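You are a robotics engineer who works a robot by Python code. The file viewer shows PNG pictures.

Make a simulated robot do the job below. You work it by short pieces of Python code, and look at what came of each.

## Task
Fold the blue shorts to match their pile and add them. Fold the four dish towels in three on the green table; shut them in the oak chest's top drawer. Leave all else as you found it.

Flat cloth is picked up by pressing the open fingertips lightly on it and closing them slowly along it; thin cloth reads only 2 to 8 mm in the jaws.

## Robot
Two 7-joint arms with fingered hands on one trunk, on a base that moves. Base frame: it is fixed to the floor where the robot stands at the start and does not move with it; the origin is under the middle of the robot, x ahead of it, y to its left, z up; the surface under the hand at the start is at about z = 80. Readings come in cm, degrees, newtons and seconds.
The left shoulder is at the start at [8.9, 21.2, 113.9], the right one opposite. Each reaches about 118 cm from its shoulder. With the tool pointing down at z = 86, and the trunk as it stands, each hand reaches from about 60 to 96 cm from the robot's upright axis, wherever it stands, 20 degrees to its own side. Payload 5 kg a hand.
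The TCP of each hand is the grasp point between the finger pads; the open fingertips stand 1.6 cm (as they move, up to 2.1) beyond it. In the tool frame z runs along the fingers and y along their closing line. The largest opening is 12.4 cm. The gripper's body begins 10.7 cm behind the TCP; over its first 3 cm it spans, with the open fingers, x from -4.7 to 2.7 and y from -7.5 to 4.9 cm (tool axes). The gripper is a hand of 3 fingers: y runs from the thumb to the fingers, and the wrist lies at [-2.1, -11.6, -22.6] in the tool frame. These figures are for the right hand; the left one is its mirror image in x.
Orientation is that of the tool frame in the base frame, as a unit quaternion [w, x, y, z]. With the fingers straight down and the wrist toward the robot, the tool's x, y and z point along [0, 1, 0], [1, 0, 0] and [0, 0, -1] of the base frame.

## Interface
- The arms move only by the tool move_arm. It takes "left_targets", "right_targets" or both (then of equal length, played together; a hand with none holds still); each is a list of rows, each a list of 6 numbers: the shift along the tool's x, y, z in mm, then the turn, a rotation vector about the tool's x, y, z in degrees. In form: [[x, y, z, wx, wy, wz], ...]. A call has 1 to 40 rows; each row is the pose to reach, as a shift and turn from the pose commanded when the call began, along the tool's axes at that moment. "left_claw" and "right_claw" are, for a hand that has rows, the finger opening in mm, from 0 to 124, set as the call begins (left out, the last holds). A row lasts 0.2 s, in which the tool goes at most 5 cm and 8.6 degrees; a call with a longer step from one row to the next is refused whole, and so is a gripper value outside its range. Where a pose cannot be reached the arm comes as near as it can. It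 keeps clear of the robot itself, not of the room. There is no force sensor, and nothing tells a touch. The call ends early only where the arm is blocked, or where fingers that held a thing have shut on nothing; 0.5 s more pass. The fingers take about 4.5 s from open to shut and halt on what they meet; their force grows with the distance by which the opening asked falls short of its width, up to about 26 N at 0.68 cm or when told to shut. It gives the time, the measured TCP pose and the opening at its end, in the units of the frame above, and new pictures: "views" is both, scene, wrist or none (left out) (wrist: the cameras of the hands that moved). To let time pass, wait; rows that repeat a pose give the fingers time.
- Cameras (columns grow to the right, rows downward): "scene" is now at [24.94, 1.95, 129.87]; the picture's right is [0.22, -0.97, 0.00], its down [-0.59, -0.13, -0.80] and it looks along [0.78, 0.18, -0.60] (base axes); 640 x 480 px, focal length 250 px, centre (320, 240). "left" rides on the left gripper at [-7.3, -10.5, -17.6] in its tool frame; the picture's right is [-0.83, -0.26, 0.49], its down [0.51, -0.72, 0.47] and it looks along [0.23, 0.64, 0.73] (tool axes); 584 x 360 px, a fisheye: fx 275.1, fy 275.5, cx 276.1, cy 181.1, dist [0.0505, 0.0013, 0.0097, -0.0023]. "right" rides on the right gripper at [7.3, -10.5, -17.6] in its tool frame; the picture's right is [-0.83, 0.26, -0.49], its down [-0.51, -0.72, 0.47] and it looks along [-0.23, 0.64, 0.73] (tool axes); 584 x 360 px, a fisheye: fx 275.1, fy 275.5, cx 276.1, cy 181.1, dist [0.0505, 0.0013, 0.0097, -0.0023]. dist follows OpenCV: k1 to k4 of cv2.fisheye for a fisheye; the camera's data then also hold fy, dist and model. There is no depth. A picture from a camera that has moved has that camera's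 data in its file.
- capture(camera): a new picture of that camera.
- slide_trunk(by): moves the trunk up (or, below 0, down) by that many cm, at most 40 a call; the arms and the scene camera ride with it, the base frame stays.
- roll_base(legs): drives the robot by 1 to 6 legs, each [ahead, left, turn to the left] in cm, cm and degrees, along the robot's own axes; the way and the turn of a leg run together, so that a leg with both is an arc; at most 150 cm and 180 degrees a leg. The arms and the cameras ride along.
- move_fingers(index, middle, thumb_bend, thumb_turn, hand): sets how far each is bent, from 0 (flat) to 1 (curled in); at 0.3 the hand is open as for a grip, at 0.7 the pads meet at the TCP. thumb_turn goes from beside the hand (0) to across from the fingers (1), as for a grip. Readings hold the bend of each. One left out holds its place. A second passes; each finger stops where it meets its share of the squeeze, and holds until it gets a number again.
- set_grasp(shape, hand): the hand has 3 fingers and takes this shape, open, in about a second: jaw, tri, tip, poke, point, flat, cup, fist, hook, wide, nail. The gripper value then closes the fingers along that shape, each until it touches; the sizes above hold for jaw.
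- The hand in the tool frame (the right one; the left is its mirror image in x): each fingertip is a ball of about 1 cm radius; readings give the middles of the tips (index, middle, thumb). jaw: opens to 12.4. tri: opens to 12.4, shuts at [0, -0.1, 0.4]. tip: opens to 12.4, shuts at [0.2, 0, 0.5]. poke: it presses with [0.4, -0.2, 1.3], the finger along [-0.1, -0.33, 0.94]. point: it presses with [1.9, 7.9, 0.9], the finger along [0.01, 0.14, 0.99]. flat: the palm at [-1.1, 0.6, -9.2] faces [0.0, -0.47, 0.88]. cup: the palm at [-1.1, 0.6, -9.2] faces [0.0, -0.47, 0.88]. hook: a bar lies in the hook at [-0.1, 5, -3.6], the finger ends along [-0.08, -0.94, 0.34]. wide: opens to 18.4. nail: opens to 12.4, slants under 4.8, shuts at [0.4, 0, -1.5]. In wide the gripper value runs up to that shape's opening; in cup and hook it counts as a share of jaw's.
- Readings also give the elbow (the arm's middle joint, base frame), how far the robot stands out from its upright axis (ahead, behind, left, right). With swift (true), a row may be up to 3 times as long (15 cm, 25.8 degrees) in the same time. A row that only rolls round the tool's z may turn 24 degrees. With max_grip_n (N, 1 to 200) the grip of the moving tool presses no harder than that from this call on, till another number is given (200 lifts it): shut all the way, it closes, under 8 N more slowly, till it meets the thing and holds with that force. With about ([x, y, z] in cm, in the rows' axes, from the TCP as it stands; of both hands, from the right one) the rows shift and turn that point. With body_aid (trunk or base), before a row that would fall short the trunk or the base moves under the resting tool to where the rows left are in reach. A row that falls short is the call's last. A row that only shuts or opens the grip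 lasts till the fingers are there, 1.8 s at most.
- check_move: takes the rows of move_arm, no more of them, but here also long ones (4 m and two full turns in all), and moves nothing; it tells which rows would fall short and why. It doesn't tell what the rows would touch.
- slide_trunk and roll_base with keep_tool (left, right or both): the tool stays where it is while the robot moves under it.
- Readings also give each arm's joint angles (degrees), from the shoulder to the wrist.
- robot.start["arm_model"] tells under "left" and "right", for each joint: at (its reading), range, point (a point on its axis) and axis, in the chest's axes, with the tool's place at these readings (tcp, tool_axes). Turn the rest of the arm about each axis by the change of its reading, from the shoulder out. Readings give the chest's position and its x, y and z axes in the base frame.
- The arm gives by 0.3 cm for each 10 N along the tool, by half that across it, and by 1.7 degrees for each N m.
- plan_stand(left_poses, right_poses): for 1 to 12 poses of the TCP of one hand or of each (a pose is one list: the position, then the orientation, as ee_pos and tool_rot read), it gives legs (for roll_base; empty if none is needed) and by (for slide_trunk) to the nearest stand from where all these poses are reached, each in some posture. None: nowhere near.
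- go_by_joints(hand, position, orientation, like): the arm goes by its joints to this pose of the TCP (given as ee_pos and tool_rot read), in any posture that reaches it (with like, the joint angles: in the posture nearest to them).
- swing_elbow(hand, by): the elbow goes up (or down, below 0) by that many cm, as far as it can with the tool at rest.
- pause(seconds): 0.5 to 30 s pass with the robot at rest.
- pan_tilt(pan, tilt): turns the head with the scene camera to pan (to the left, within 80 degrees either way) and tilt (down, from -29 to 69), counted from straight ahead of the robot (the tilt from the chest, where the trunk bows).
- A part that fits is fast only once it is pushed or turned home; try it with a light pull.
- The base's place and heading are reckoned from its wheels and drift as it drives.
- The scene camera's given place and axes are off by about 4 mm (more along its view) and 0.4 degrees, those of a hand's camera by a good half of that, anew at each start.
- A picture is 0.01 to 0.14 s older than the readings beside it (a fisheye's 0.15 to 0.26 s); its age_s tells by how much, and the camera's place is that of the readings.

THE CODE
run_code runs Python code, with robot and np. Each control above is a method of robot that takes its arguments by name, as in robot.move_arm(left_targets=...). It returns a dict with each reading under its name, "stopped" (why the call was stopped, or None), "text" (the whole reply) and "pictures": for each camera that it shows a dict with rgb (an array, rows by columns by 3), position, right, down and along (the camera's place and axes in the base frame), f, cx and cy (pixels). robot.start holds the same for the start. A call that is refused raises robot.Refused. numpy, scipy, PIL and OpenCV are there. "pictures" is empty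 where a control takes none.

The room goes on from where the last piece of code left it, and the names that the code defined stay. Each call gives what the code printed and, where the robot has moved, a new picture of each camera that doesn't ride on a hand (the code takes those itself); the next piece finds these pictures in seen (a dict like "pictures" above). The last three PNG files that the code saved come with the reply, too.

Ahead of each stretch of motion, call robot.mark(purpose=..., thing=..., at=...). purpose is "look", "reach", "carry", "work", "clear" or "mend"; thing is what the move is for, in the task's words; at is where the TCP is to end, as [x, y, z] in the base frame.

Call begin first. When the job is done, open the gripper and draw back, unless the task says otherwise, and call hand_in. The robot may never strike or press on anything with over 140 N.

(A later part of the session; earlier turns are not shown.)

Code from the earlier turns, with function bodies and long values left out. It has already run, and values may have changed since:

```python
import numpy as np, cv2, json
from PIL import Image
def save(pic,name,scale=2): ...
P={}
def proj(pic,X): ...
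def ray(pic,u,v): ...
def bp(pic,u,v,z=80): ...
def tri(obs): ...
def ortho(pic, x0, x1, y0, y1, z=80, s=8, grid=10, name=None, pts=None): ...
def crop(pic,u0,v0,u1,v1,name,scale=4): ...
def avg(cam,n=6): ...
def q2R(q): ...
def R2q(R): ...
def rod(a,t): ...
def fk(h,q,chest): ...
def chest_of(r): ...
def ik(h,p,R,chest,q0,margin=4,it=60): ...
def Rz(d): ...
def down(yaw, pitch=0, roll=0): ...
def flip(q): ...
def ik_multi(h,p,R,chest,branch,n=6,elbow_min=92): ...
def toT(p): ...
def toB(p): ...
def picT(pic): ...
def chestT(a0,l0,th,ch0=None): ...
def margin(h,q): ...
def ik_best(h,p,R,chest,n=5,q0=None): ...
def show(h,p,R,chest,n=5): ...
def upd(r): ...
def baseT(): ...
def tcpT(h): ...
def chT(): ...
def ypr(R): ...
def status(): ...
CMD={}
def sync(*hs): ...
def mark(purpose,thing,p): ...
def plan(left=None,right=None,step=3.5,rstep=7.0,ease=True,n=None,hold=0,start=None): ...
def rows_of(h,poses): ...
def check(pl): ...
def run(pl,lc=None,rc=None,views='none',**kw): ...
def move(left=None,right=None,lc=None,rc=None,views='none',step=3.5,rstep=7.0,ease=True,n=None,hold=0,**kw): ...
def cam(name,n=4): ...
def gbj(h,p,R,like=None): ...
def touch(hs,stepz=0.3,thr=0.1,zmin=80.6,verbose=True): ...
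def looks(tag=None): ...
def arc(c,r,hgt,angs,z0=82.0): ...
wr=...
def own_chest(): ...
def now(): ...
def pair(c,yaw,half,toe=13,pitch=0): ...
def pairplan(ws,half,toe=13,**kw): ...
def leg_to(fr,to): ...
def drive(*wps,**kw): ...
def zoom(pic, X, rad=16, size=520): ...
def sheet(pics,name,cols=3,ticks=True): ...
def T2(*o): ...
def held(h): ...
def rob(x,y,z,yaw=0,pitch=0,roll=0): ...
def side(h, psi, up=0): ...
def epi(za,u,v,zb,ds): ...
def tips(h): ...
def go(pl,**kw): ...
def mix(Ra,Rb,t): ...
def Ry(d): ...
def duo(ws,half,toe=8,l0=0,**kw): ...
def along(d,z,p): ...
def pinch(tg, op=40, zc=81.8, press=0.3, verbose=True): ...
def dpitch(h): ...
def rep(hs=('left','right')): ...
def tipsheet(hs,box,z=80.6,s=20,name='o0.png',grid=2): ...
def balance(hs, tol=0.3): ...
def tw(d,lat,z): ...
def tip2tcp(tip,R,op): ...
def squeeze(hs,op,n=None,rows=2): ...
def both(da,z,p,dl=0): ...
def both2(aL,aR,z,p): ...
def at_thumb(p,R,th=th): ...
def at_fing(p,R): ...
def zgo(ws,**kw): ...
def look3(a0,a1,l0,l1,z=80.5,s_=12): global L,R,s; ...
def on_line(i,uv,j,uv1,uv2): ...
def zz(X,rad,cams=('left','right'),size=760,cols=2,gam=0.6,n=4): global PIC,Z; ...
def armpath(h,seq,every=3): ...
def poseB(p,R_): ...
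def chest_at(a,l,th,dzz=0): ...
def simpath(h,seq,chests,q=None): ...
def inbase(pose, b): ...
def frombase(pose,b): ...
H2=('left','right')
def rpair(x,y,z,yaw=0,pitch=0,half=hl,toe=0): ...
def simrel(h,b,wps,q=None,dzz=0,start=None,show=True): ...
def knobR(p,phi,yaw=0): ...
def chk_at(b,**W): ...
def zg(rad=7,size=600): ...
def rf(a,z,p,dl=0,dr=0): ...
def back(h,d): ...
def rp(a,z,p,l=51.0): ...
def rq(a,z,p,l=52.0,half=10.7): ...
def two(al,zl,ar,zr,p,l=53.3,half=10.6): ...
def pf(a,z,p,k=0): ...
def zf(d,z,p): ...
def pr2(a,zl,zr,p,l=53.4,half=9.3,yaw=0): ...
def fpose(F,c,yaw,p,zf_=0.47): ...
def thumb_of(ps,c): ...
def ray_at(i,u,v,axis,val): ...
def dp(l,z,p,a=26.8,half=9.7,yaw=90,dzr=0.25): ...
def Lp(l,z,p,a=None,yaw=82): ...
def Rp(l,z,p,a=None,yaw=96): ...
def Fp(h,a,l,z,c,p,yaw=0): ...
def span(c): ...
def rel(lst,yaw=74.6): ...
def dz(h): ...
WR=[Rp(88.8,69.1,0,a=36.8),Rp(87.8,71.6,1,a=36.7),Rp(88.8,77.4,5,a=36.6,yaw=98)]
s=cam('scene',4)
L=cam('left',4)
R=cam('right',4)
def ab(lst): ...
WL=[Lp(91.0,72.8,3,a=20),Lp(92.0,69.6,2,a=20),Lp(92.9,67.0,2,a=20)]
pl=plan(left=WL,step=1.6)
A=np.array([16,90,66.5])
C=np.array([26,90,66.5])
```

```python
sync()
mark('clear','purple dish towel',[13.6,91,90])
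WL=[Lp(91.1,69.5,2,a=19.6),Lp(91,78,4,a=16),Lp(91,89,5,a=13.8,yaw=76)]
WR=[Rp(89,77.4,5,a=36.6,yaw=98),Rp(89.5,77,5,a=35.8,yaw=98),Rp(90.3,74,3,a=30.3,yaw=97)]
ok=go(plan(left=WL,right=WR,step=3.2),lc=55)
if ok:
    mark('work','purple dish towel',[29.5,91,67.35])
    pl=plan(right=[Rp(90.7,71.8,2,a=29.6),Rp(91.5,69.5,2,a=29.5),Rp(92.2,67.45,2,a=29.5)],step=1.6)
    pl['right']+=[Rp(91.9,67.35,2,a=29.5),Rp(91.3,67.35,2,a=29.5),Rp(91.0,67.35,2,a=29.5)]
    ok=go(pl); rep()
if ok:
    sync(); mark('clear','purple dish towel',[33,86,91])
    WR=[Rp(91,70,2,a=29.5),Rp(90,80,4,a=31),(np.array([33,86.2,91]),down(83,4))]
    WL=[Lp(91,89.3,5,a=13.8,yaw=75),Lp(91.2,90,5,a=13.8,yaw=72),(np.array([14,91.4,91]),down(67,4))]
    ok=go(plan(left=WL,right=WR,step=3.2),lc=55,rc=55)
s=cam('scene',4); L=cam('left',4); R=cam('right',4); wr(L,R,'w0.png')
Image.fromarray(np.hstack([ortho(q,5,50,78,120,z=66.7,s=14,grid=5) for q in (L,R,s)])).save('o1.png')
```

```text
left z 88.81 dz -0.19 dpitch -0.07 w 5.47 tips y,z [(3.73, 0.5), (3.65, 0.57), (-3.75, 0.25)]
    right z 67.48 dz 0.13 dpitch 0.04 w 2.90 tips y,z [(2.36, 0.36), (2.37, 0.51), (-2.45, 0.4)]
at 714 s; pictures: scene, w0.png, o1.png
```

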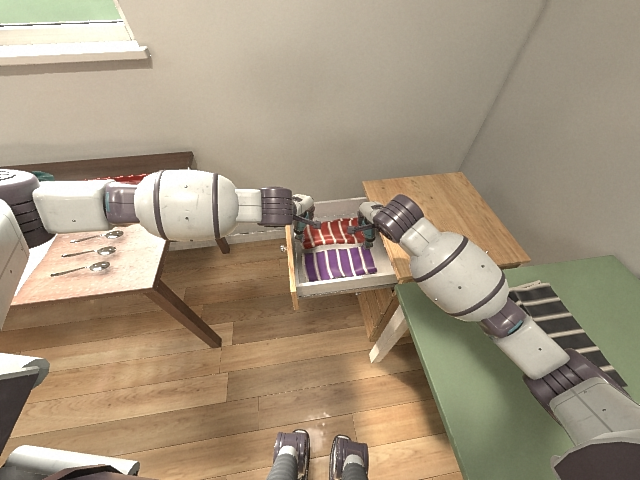

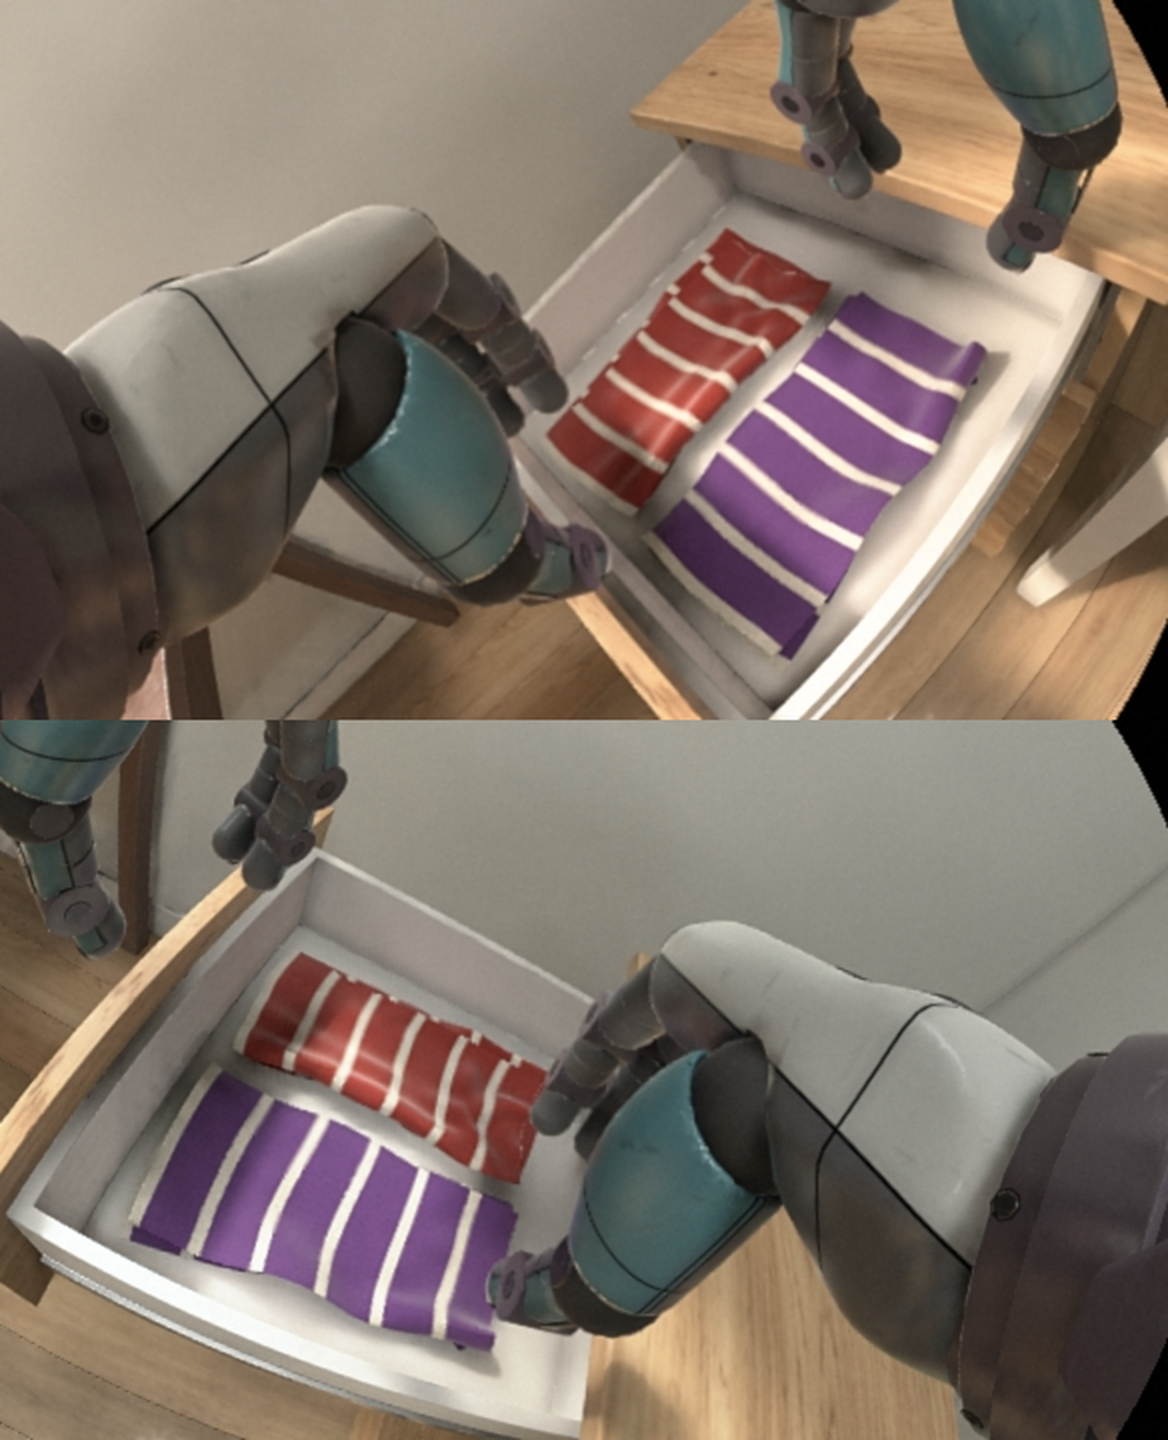

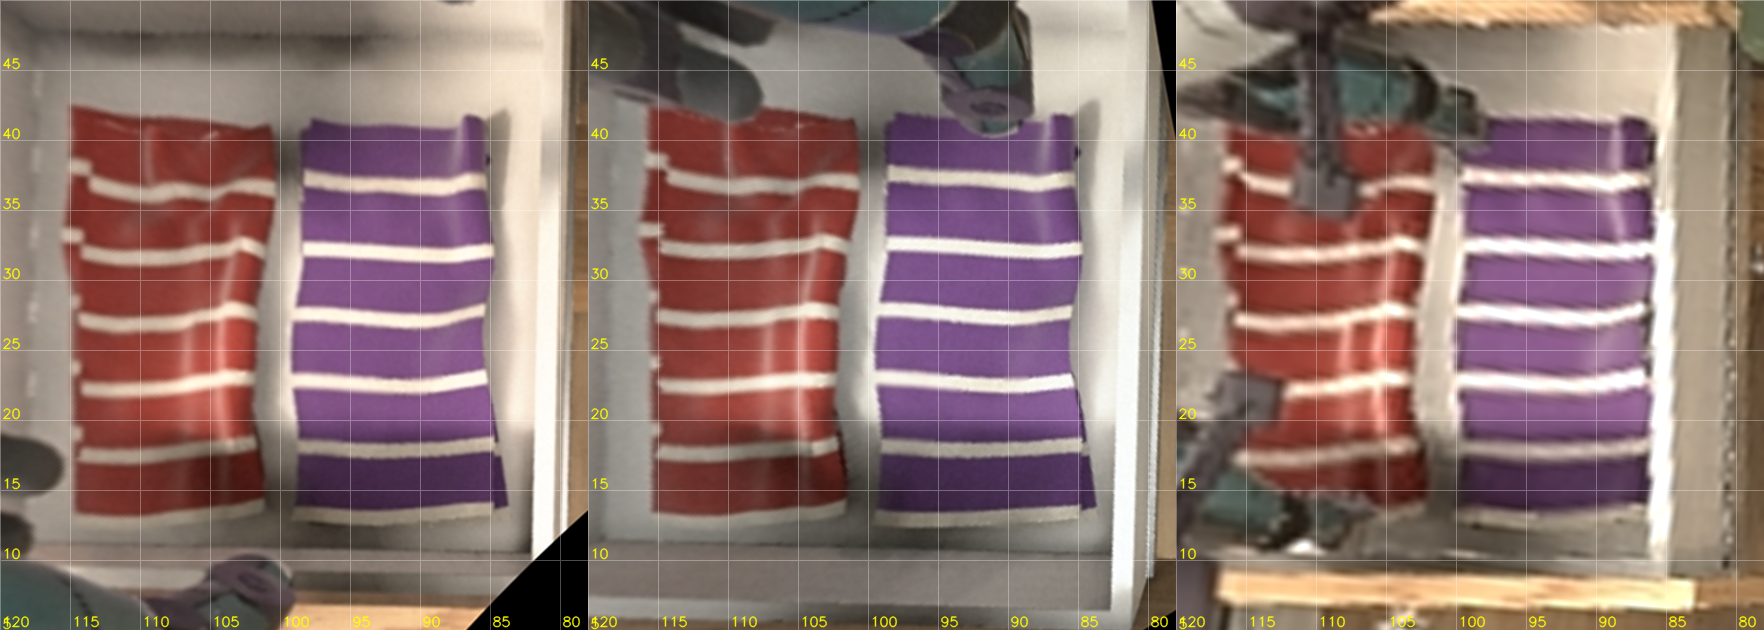

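```python
P['drPurple']=(s,L,R)
mark('reach','black dish towel',[77.5,51,81.6])
r=drive((2,47,0)); status()
l_,r_=pair([75.5,51.2,89.5],0,9.5,8,2)
ok=go(plan(left=[l_],right=[r_],step=3.5),lc=50,rc=50)
look3(65,98,30,72,80.4,14)
Image.fromarray(np.vstack([ortho(q,69,85,33,70,z=80.3,s=30,grid=2) for q in (L,R)])).save('o2.png')
```

```text
t 717.2 base [2.2, 46.7, 2.0] chest [1.2, 46.6, 137.5] bow 8.8 travel [-55.5, 0.8] stopped None
   left [64.14, 60.15, 90.98] [-5.7, 3.6, 0.2] w 5.47 q [78, 48, -97, 116, 26, -63, 79] elbow [33, 102, 125]
  right [64.72, 40.49, 90.91] [10.4, 3.8, -0.0] w 5.37 q [34, 32, -42, 116, 16, -79, 42] elbow [25, 3, 101]
at 719 s; pictures: scene, o1.png, w0.png, o2.png
```

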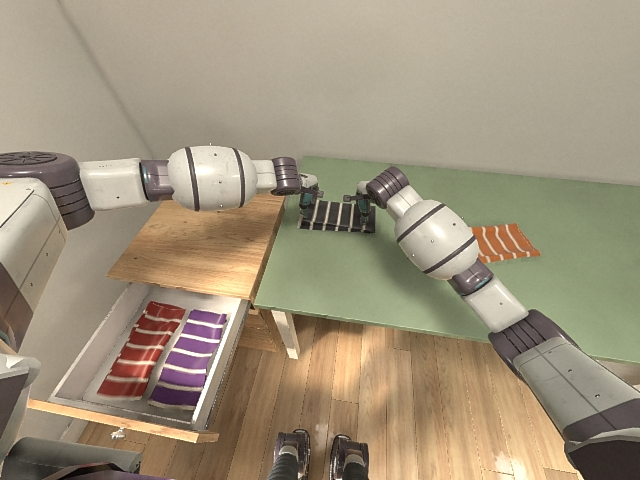

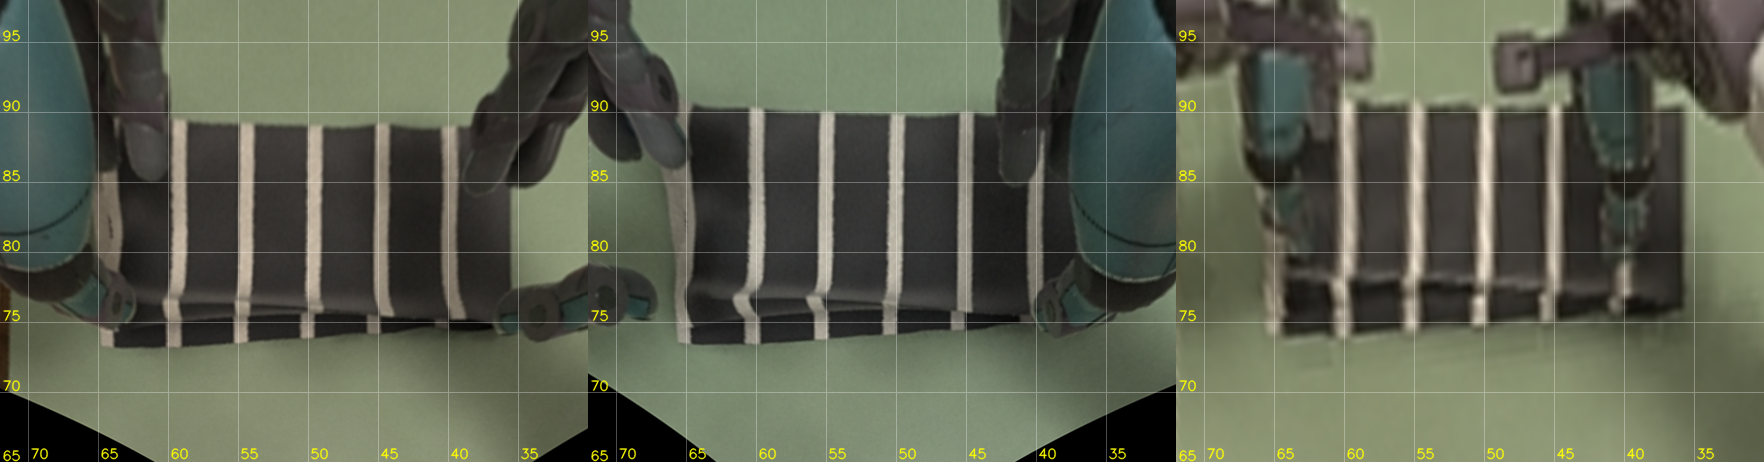

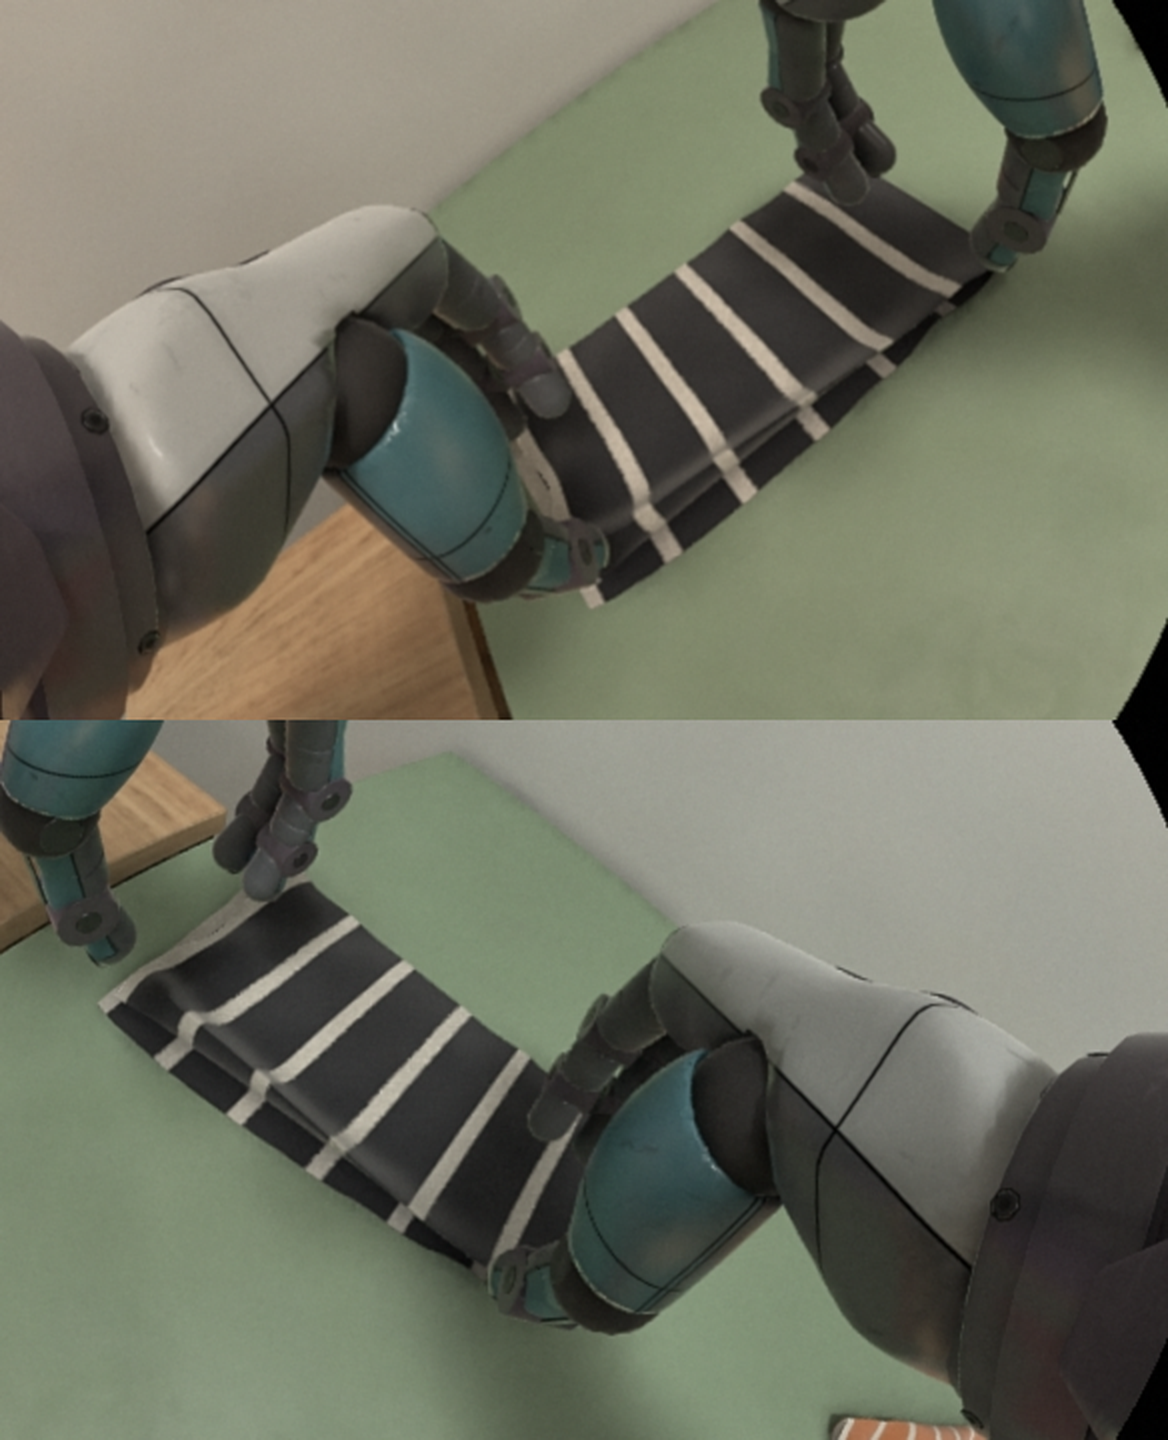

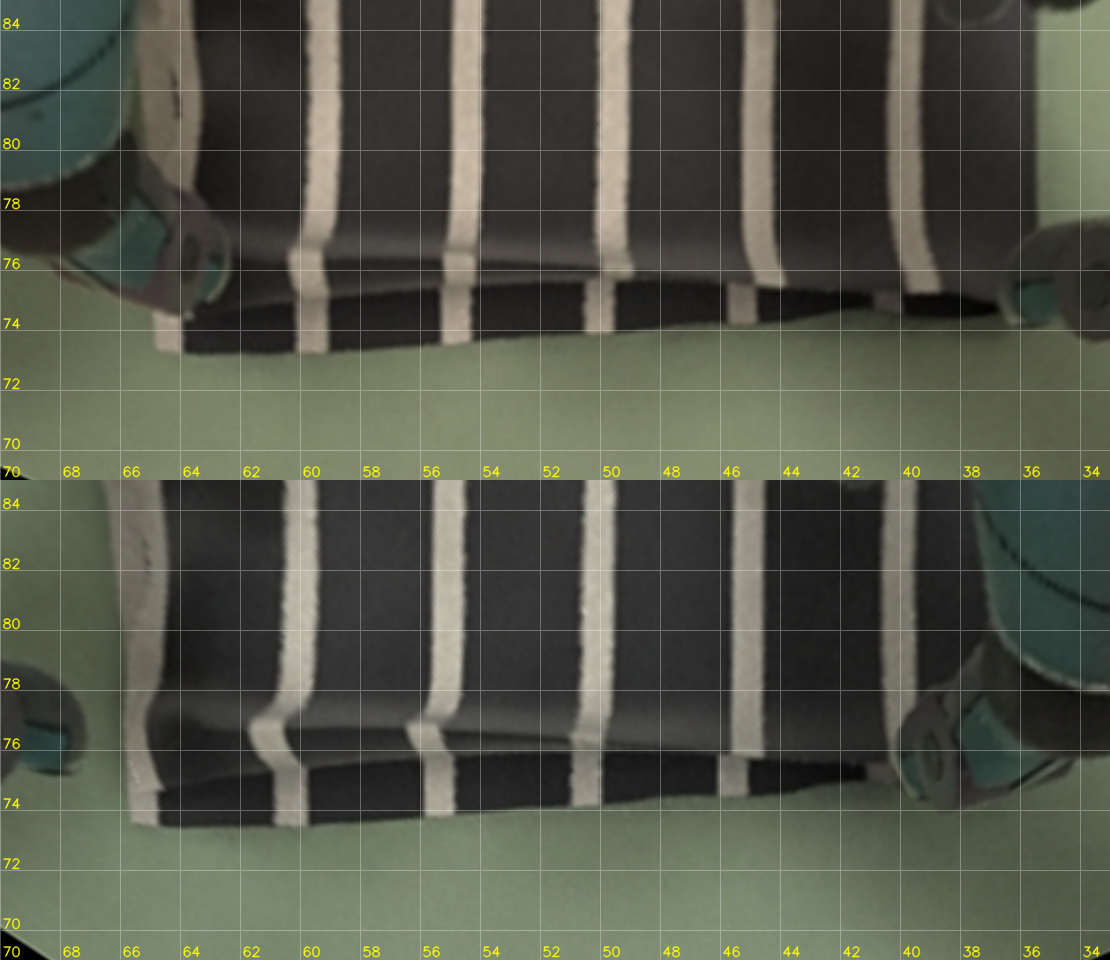

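```python
sync()
lL,lR=59.4,41.4
FLp=Fp('left',79.7,lL,80.85,44,0.5); FRp=Fp('right',81.0,lR,81.2,50,1.5)
print(FLp[0],FRp[0],thumb_of(FLp,44),thumb_of(FRp,50))
mark('reach','black dish towel',(FLp[0]+FRp[0])/2)
ok=go(plan(left=[(FLp[0]+[0,0,3],FLp[1]),FLp],right=[(FRp[0]+[0,0,3],FRp[1]),FRp],step=2.4),lc=44,rc=50)
rep(); print(np.round(tips('left'),2)); print(np.round(tips('right'),2))
zg(7)
```

```text
[76.53314267 59.84507277 81.29210955] [77.52306602 40.9113488  81.57821962] [73.37380353 60.28908893 80.86425223] [74.06868435 40.42586711 81.08673737]
  dev left [-0.03 -0.01  0.32]
  dev right [ 0.01 -0.02  0.42]
    left z 81.61 dz 0.32 dpitch 0.22 w 4.44 tips y,z [(3.15, 0.41), (3.08, 0.38), (-3.3, 0.32)]
    right z 82.00 dz 0.42 dpitch 0.03 w 5.09 tips y,z [(3.39, 0.42), (3.36, 0.49), (-3.6, 0.36)]
[[79.5  58.54 81.24]
 [79.78 61.02 81.27]
 [73.26 60.46 81.25]]
[[80.8  42.15 81.67]
 [81.08 39.88 81.59]
 [73.99 40.35 81.54]]
at 720 s; pictures: scene, z.png
```

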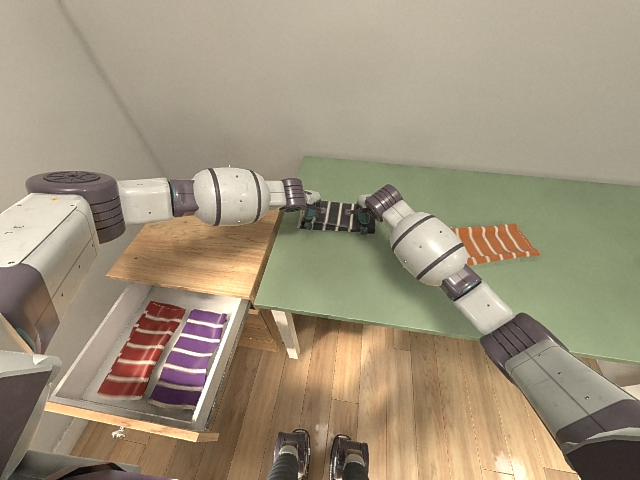

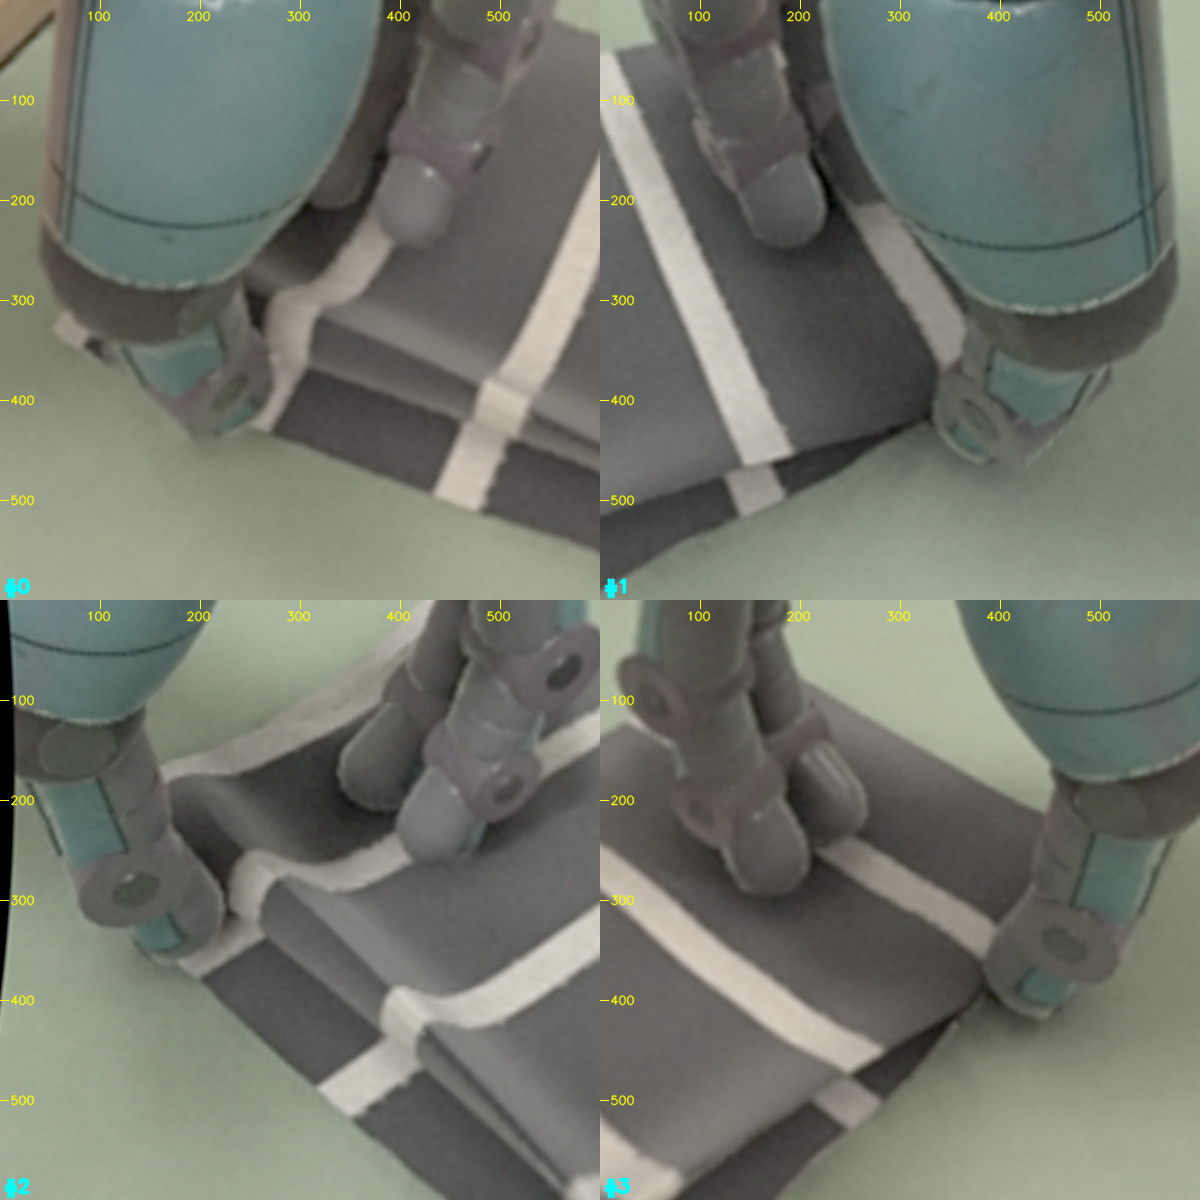

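```python
tl=(np.array([78.3,59.6,81.25]),down(-8,5)); tr=(np.array([79.6,41.2,81.58]),down(8,6))
mark('reach','black dish towel',(tl[0]+tr[0])/2)
ok=go(plan(left=[tl],right=[tr],n=6,ease=False),lc=16,rc=16)
rep(); print(np.round(tips('left'),2)); print(np.round(tips('right'),2))
squeeze(H2,0,200); rep(); print(held('left'),held('right'))
zg(6)
```

```text
dev right [-0.1   0.05  0.32]
    left z 81.47 dz 0.22 dpitch 0.18 w 1.40 tips y,z [(1.18, 0.33), (1.36, 0.28), (-0.83, 0.02)]
    right z 81.90 dz 0.32 dpitch -0.22 w 1.25 tips y,z [(1.06, 0.26), (1.31, 0.22), (-1.1, 0.13)]
[[79.28 58.57 81.25]
 [79.8  61.01 81.3 ]
 [77.35 59.45 81.38]]
[[80.46 42.2  81.75]
 [81.02 39.96 81.81]
 [78.42 41.19 81.66]]
  dev left [-0.01 -0.04  0.27]
  dev right [0.01 0.   0.33]
    left z 81.52 dz 0.27 dpitch 0.34 w 0.81 tips y,z [(0.98, 0.39), (1.19, 0.42), (-0.88, 0.03)]
    right z 81.91 dz 0.33 dpitch -0.05 w 0.65 tips y,z [(0.91, 0.39), (1.04, 0.24), (-0.97, 0.18)]
1.96 1.95
at 723 s; pictures: scene, z.png
```

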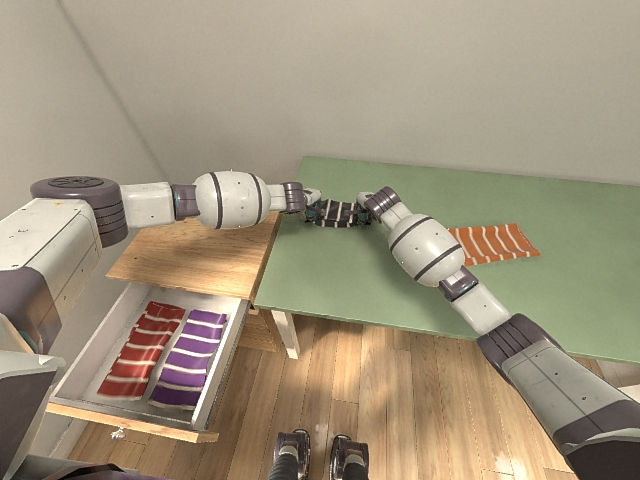

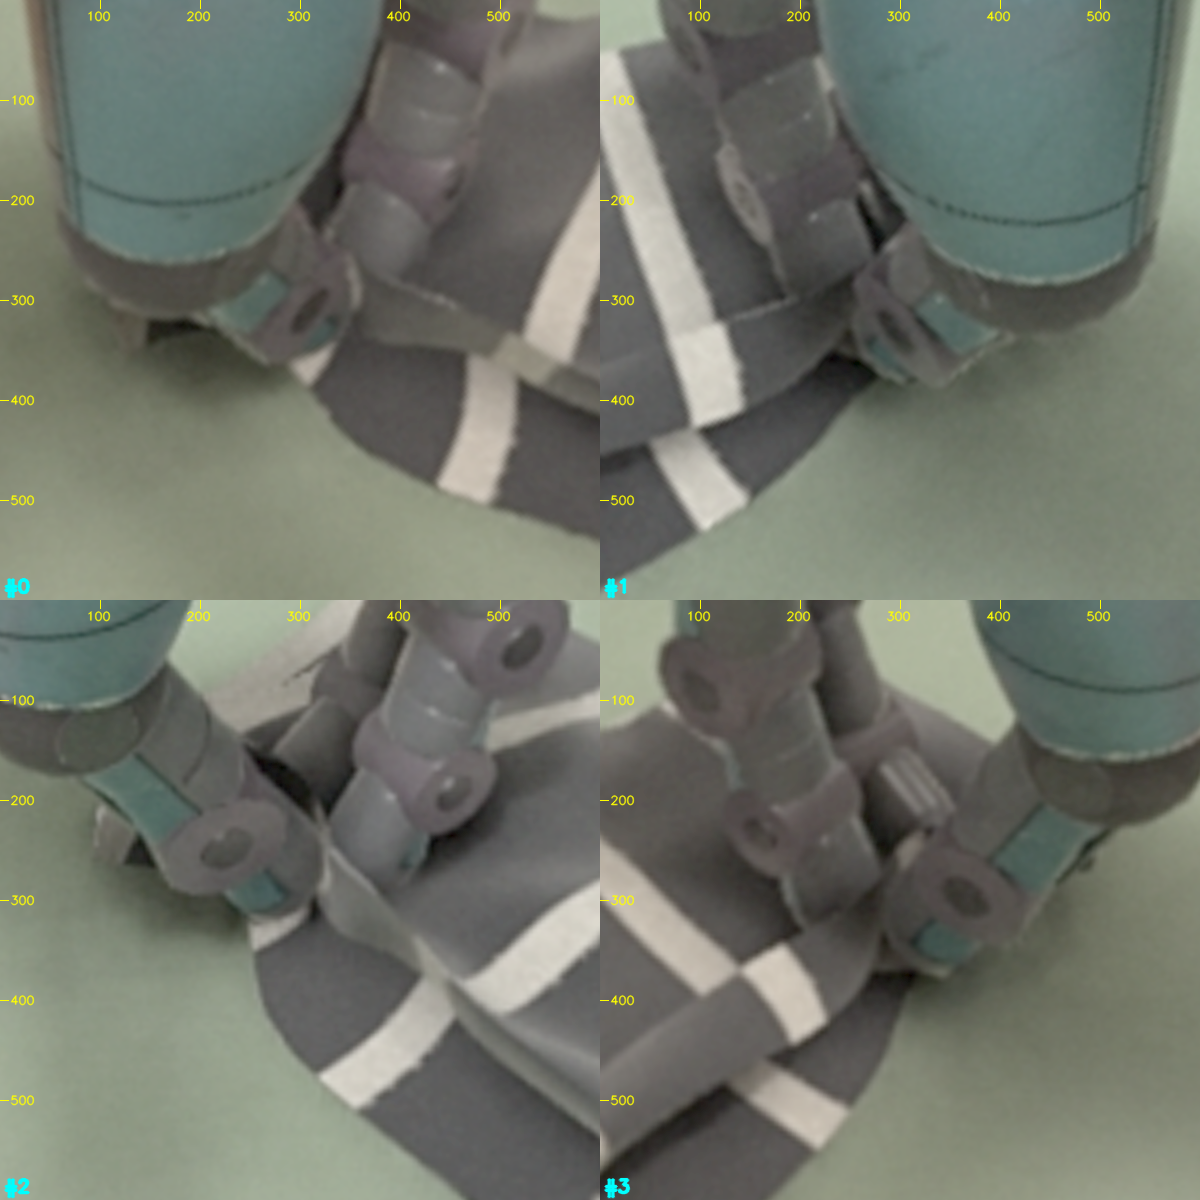

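```python
pL=CMD['left'][0].copy(); pR=CMD['right'][0].copy()
mark('carry','black dish towel',(pL+pR)/2+[0,0,2.8])
ok=go(plan(left=[(pL+[0.2,0,2.8],CMD['left'][1])],right=[(pR+[0.2,0,2.8],CMD['right'][1])],step=1.2))
print(held('left'),held('right'))
zg(7)
```

```text
1.8 1.89
at 725 s; pictures: scene, z.png
```

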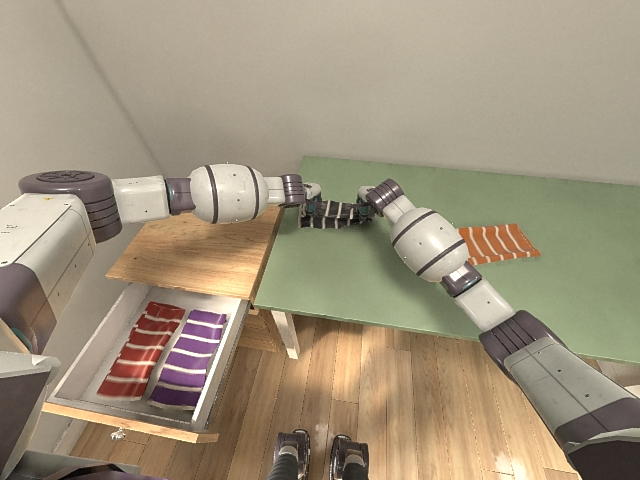

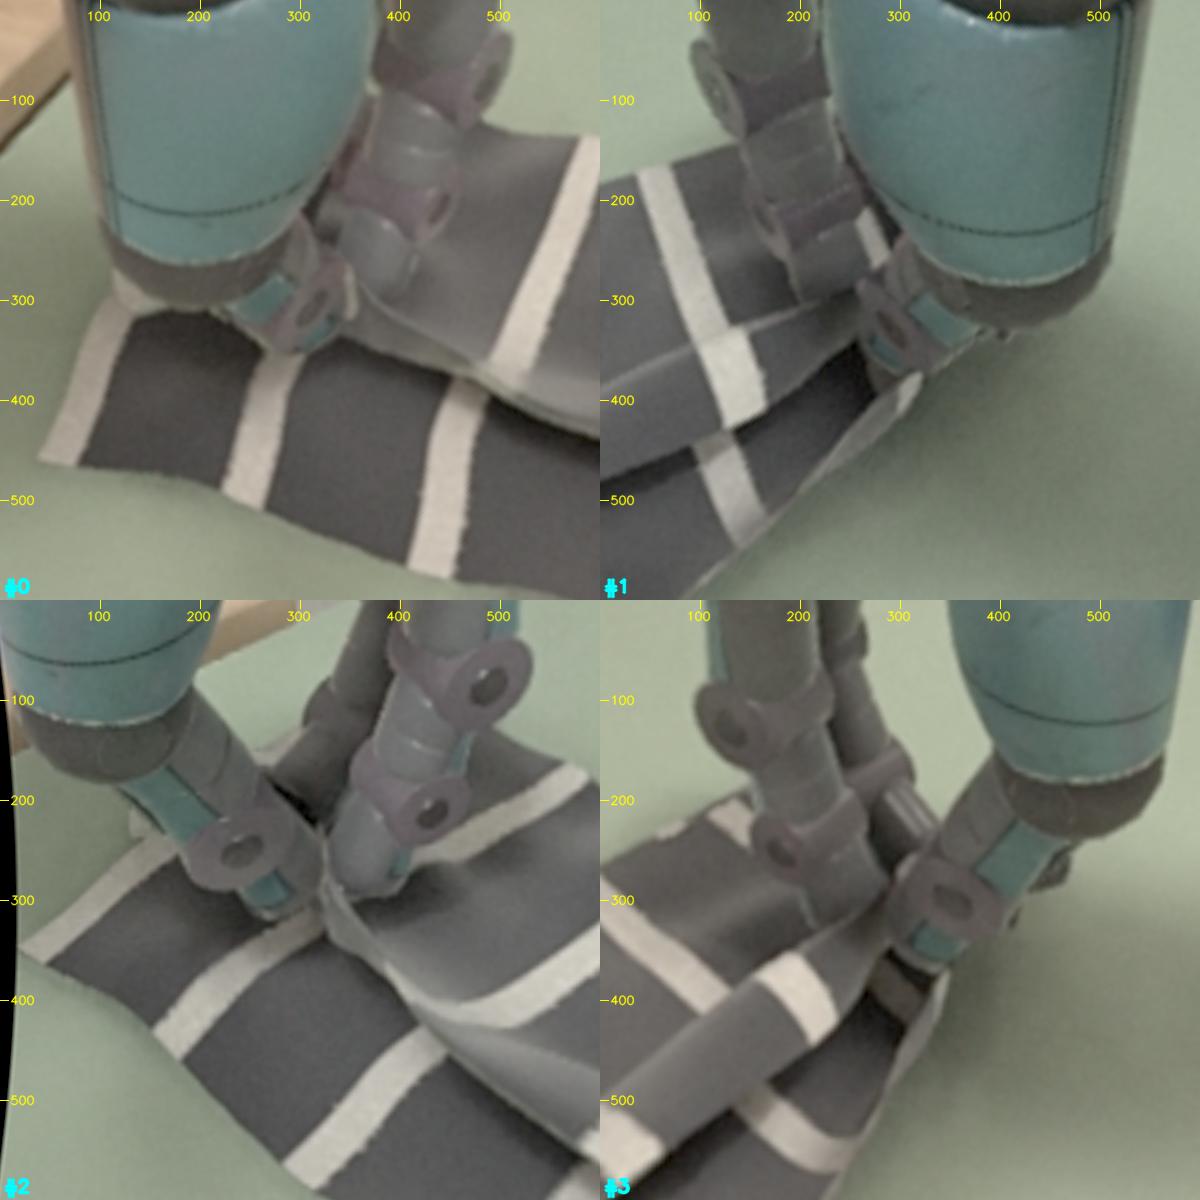

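```python
mark('mend','black dish towel',[77,50.4,82])
ok=go(plan(left=[(np.array([78.3,59.6,81.75]),down(-8,3))],right=[(np.array([79.5,41.2,82.1]),down(8,4))],step=1.3))
cs=[9,15,20,26,31,37,42,48,53,55,55]; ps=[1,-1,-2,-3,-3,-3,-3,-3,-3,-3,-3]
zs=[0.5,0.45,0.45,0.45,0.45,0.45,0.45,0.4,0.3,0.1,0.0]
rowsL=[Fp('left',79.6,lL,80.95+z,c,p) for c,p,z in zip(cs,ps,zs)]; rowsR=[Fp('right',80.8,lR,81.3+z,c,p) for c,p,z in zip(cs,ps,zs)]
ok=ok and go({'left':rowsL,'right':rowsR},lc=55,rc=55)
rep(); print(np.round(tips('left'),2)); print(np.round(tips('right'),2))
look3(65,98,30,72,80.4,14)
```

```text
dev right [0.05 0.03 0.26]
    left z 81.80 dz 0.18 dpitch 0.56 w 5.59 tips y,z [(3.67, 0.54), (3.66, 0.35), (-3.89, 0.31)]
    right z 82.23 dz 0.26 dpitch 0.49 w 5.54 tips y,z [(3.65, 0.5), (3.68, 0.46), (-3.82, 0.31)]
[[79.43 58.47 81.1 ]
 [79.77 60.92 81.29]
 [72.08 60.42 81.66]]
[[80.64 42.19 81.57]
 [80.99 39.91 81.61]
 [73.37 40.35 82.09]]
at 730 s; pictures: scene, o1.png, w0.png
```

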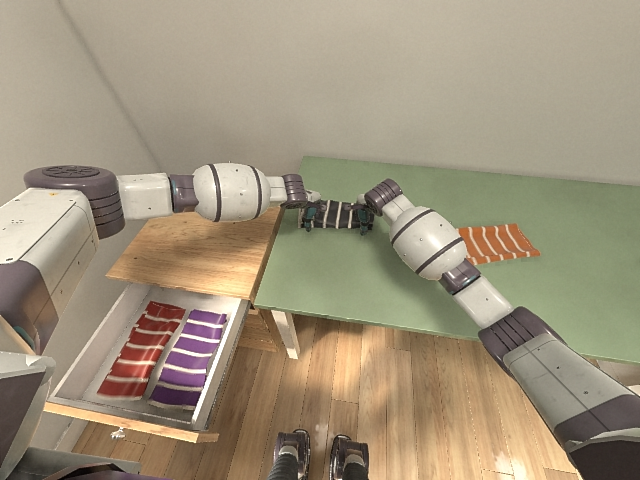

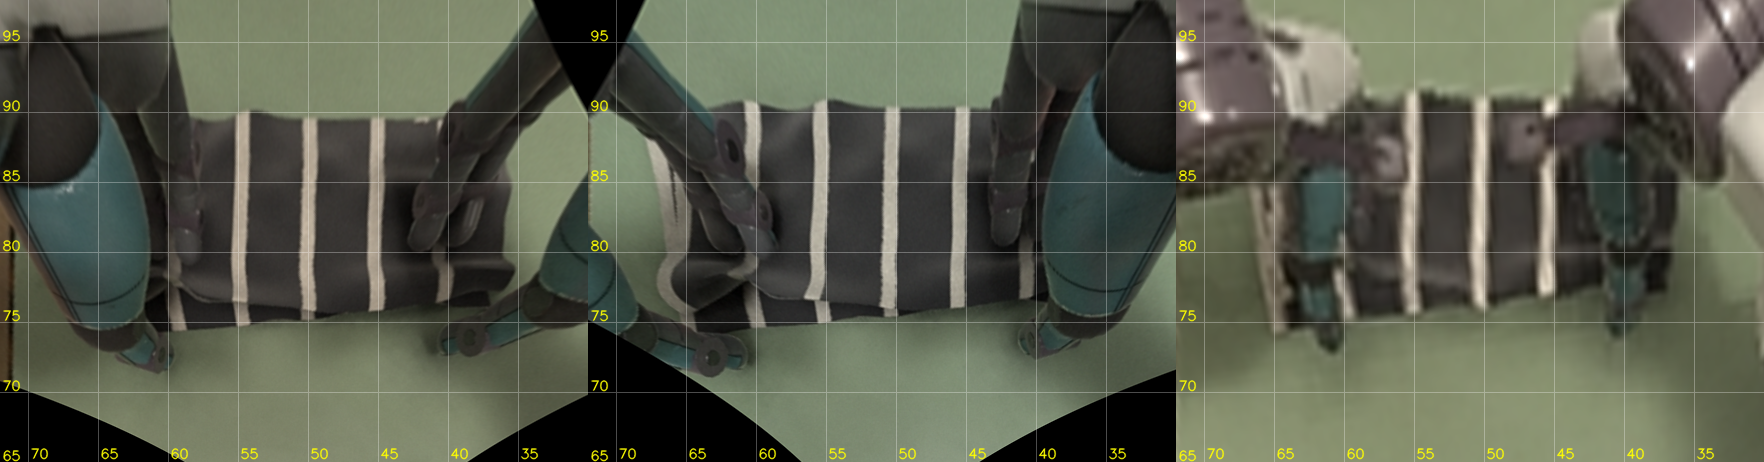

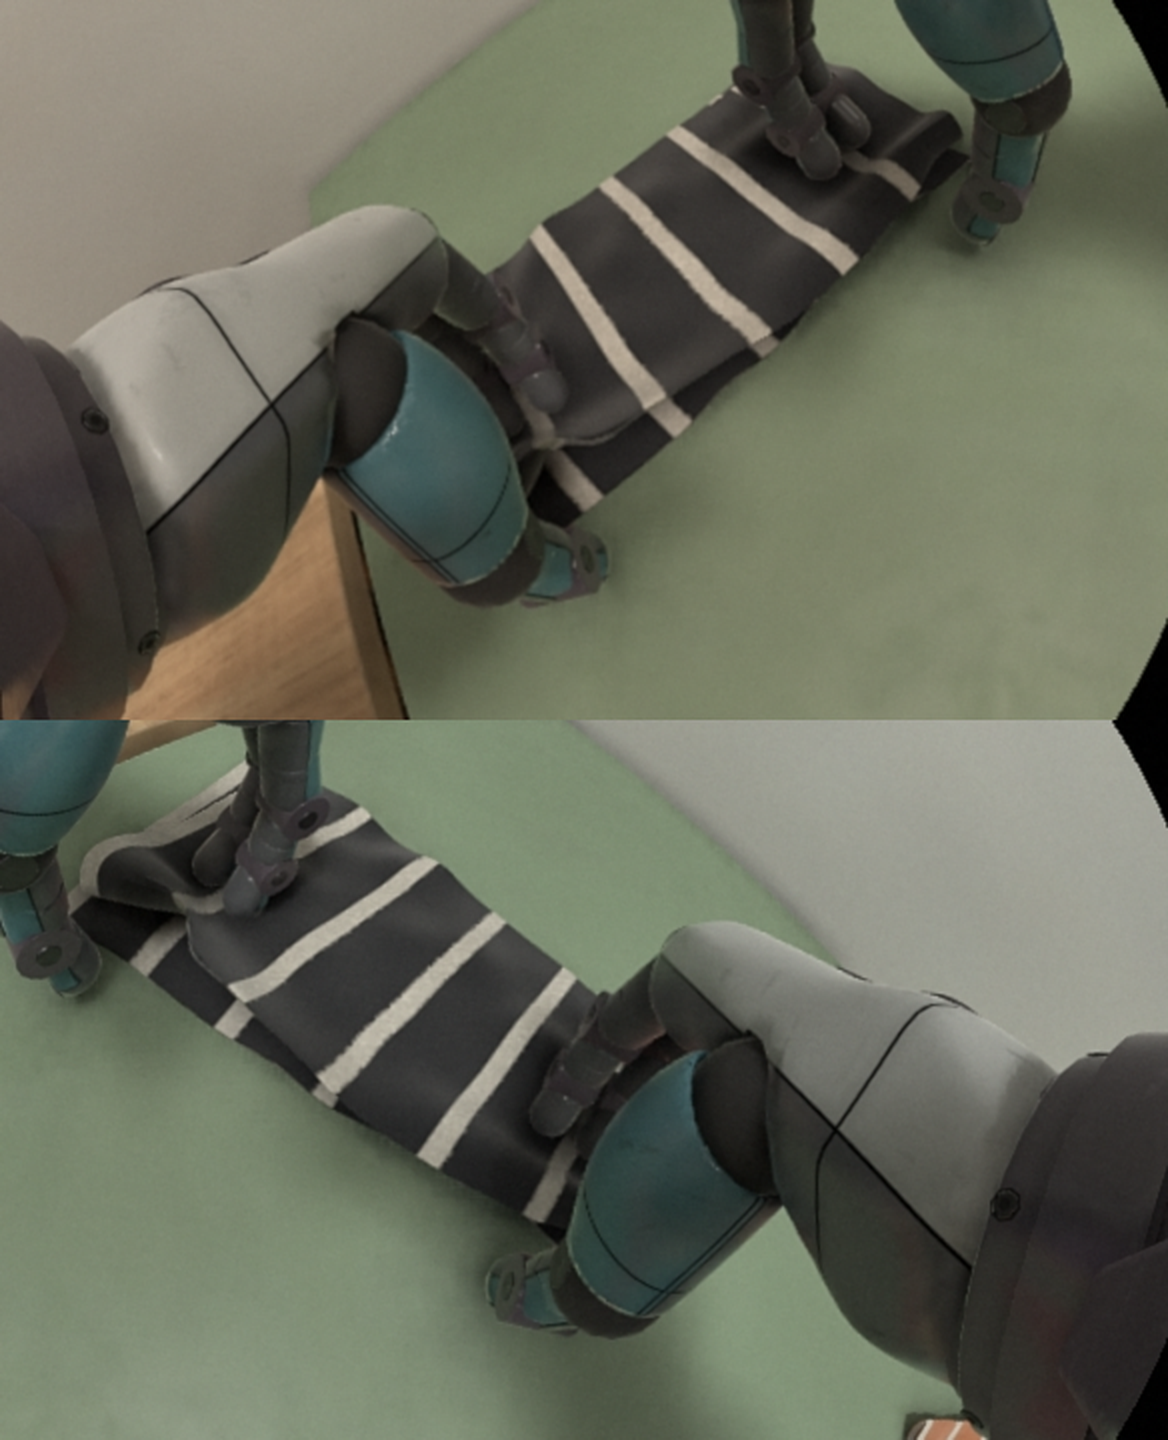

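```python
mark('work','black dish towel',[39.5,50,79.7])
keep={h:inbase(CMD[h],baseT()) for h in H2}
r=upd(robot.roll_base(legs=[[-19,0,0]])); 
for h in H2: CMD[h]=frombase(keep[h],baseT())
status(); rep(); print(np.round(tips('left'),2)); print(np.round(tips('right'),2))
look3(35,78,30,76,80.3,12)
```

```text
t 731.7 base [-16.4, 46.0, 2.1] chest [-17.6, 45.9, 137.5] bow 8.9 travel [-55.5, 0.9] stopped None
   left [57.18, 59.26, 81.77] [-8.1, -2.5, 0.1] w 5.58 q [78, 36, -99, 88, 39, -48, 64] elbow [20, 94, 122]
  right [58.41, 40.17, 82.26] [7.7, -2.6, -0.1] w 5.51 q [43, 23, -44, 87, 20, -70, 35] elbow [13, 10, 101]
    left z 81.77 dz 0.15 dpitch 0.49 w 5.58 tips y,z [(3.67, 0.54), (3.66, 0.35), (-3.89, 0.31)]
    right z 82.26 dz 0.29 dpitch 0.43 w 5.51 tips y,z [(3.65, 0.5), (3.63, 0.46), (-3.82, 0.31)]
[[60.66 57.83 81.07]
 [61.01 60.28 81.26]
 [53.32 59.78 81.63]]
[[61.89 41.45 81.6 ]
 [62.2  39.08 81.64]
 [54.62 39.62 82.12]]
at 732 s; pictures: scene, o1.png, w0.png
```

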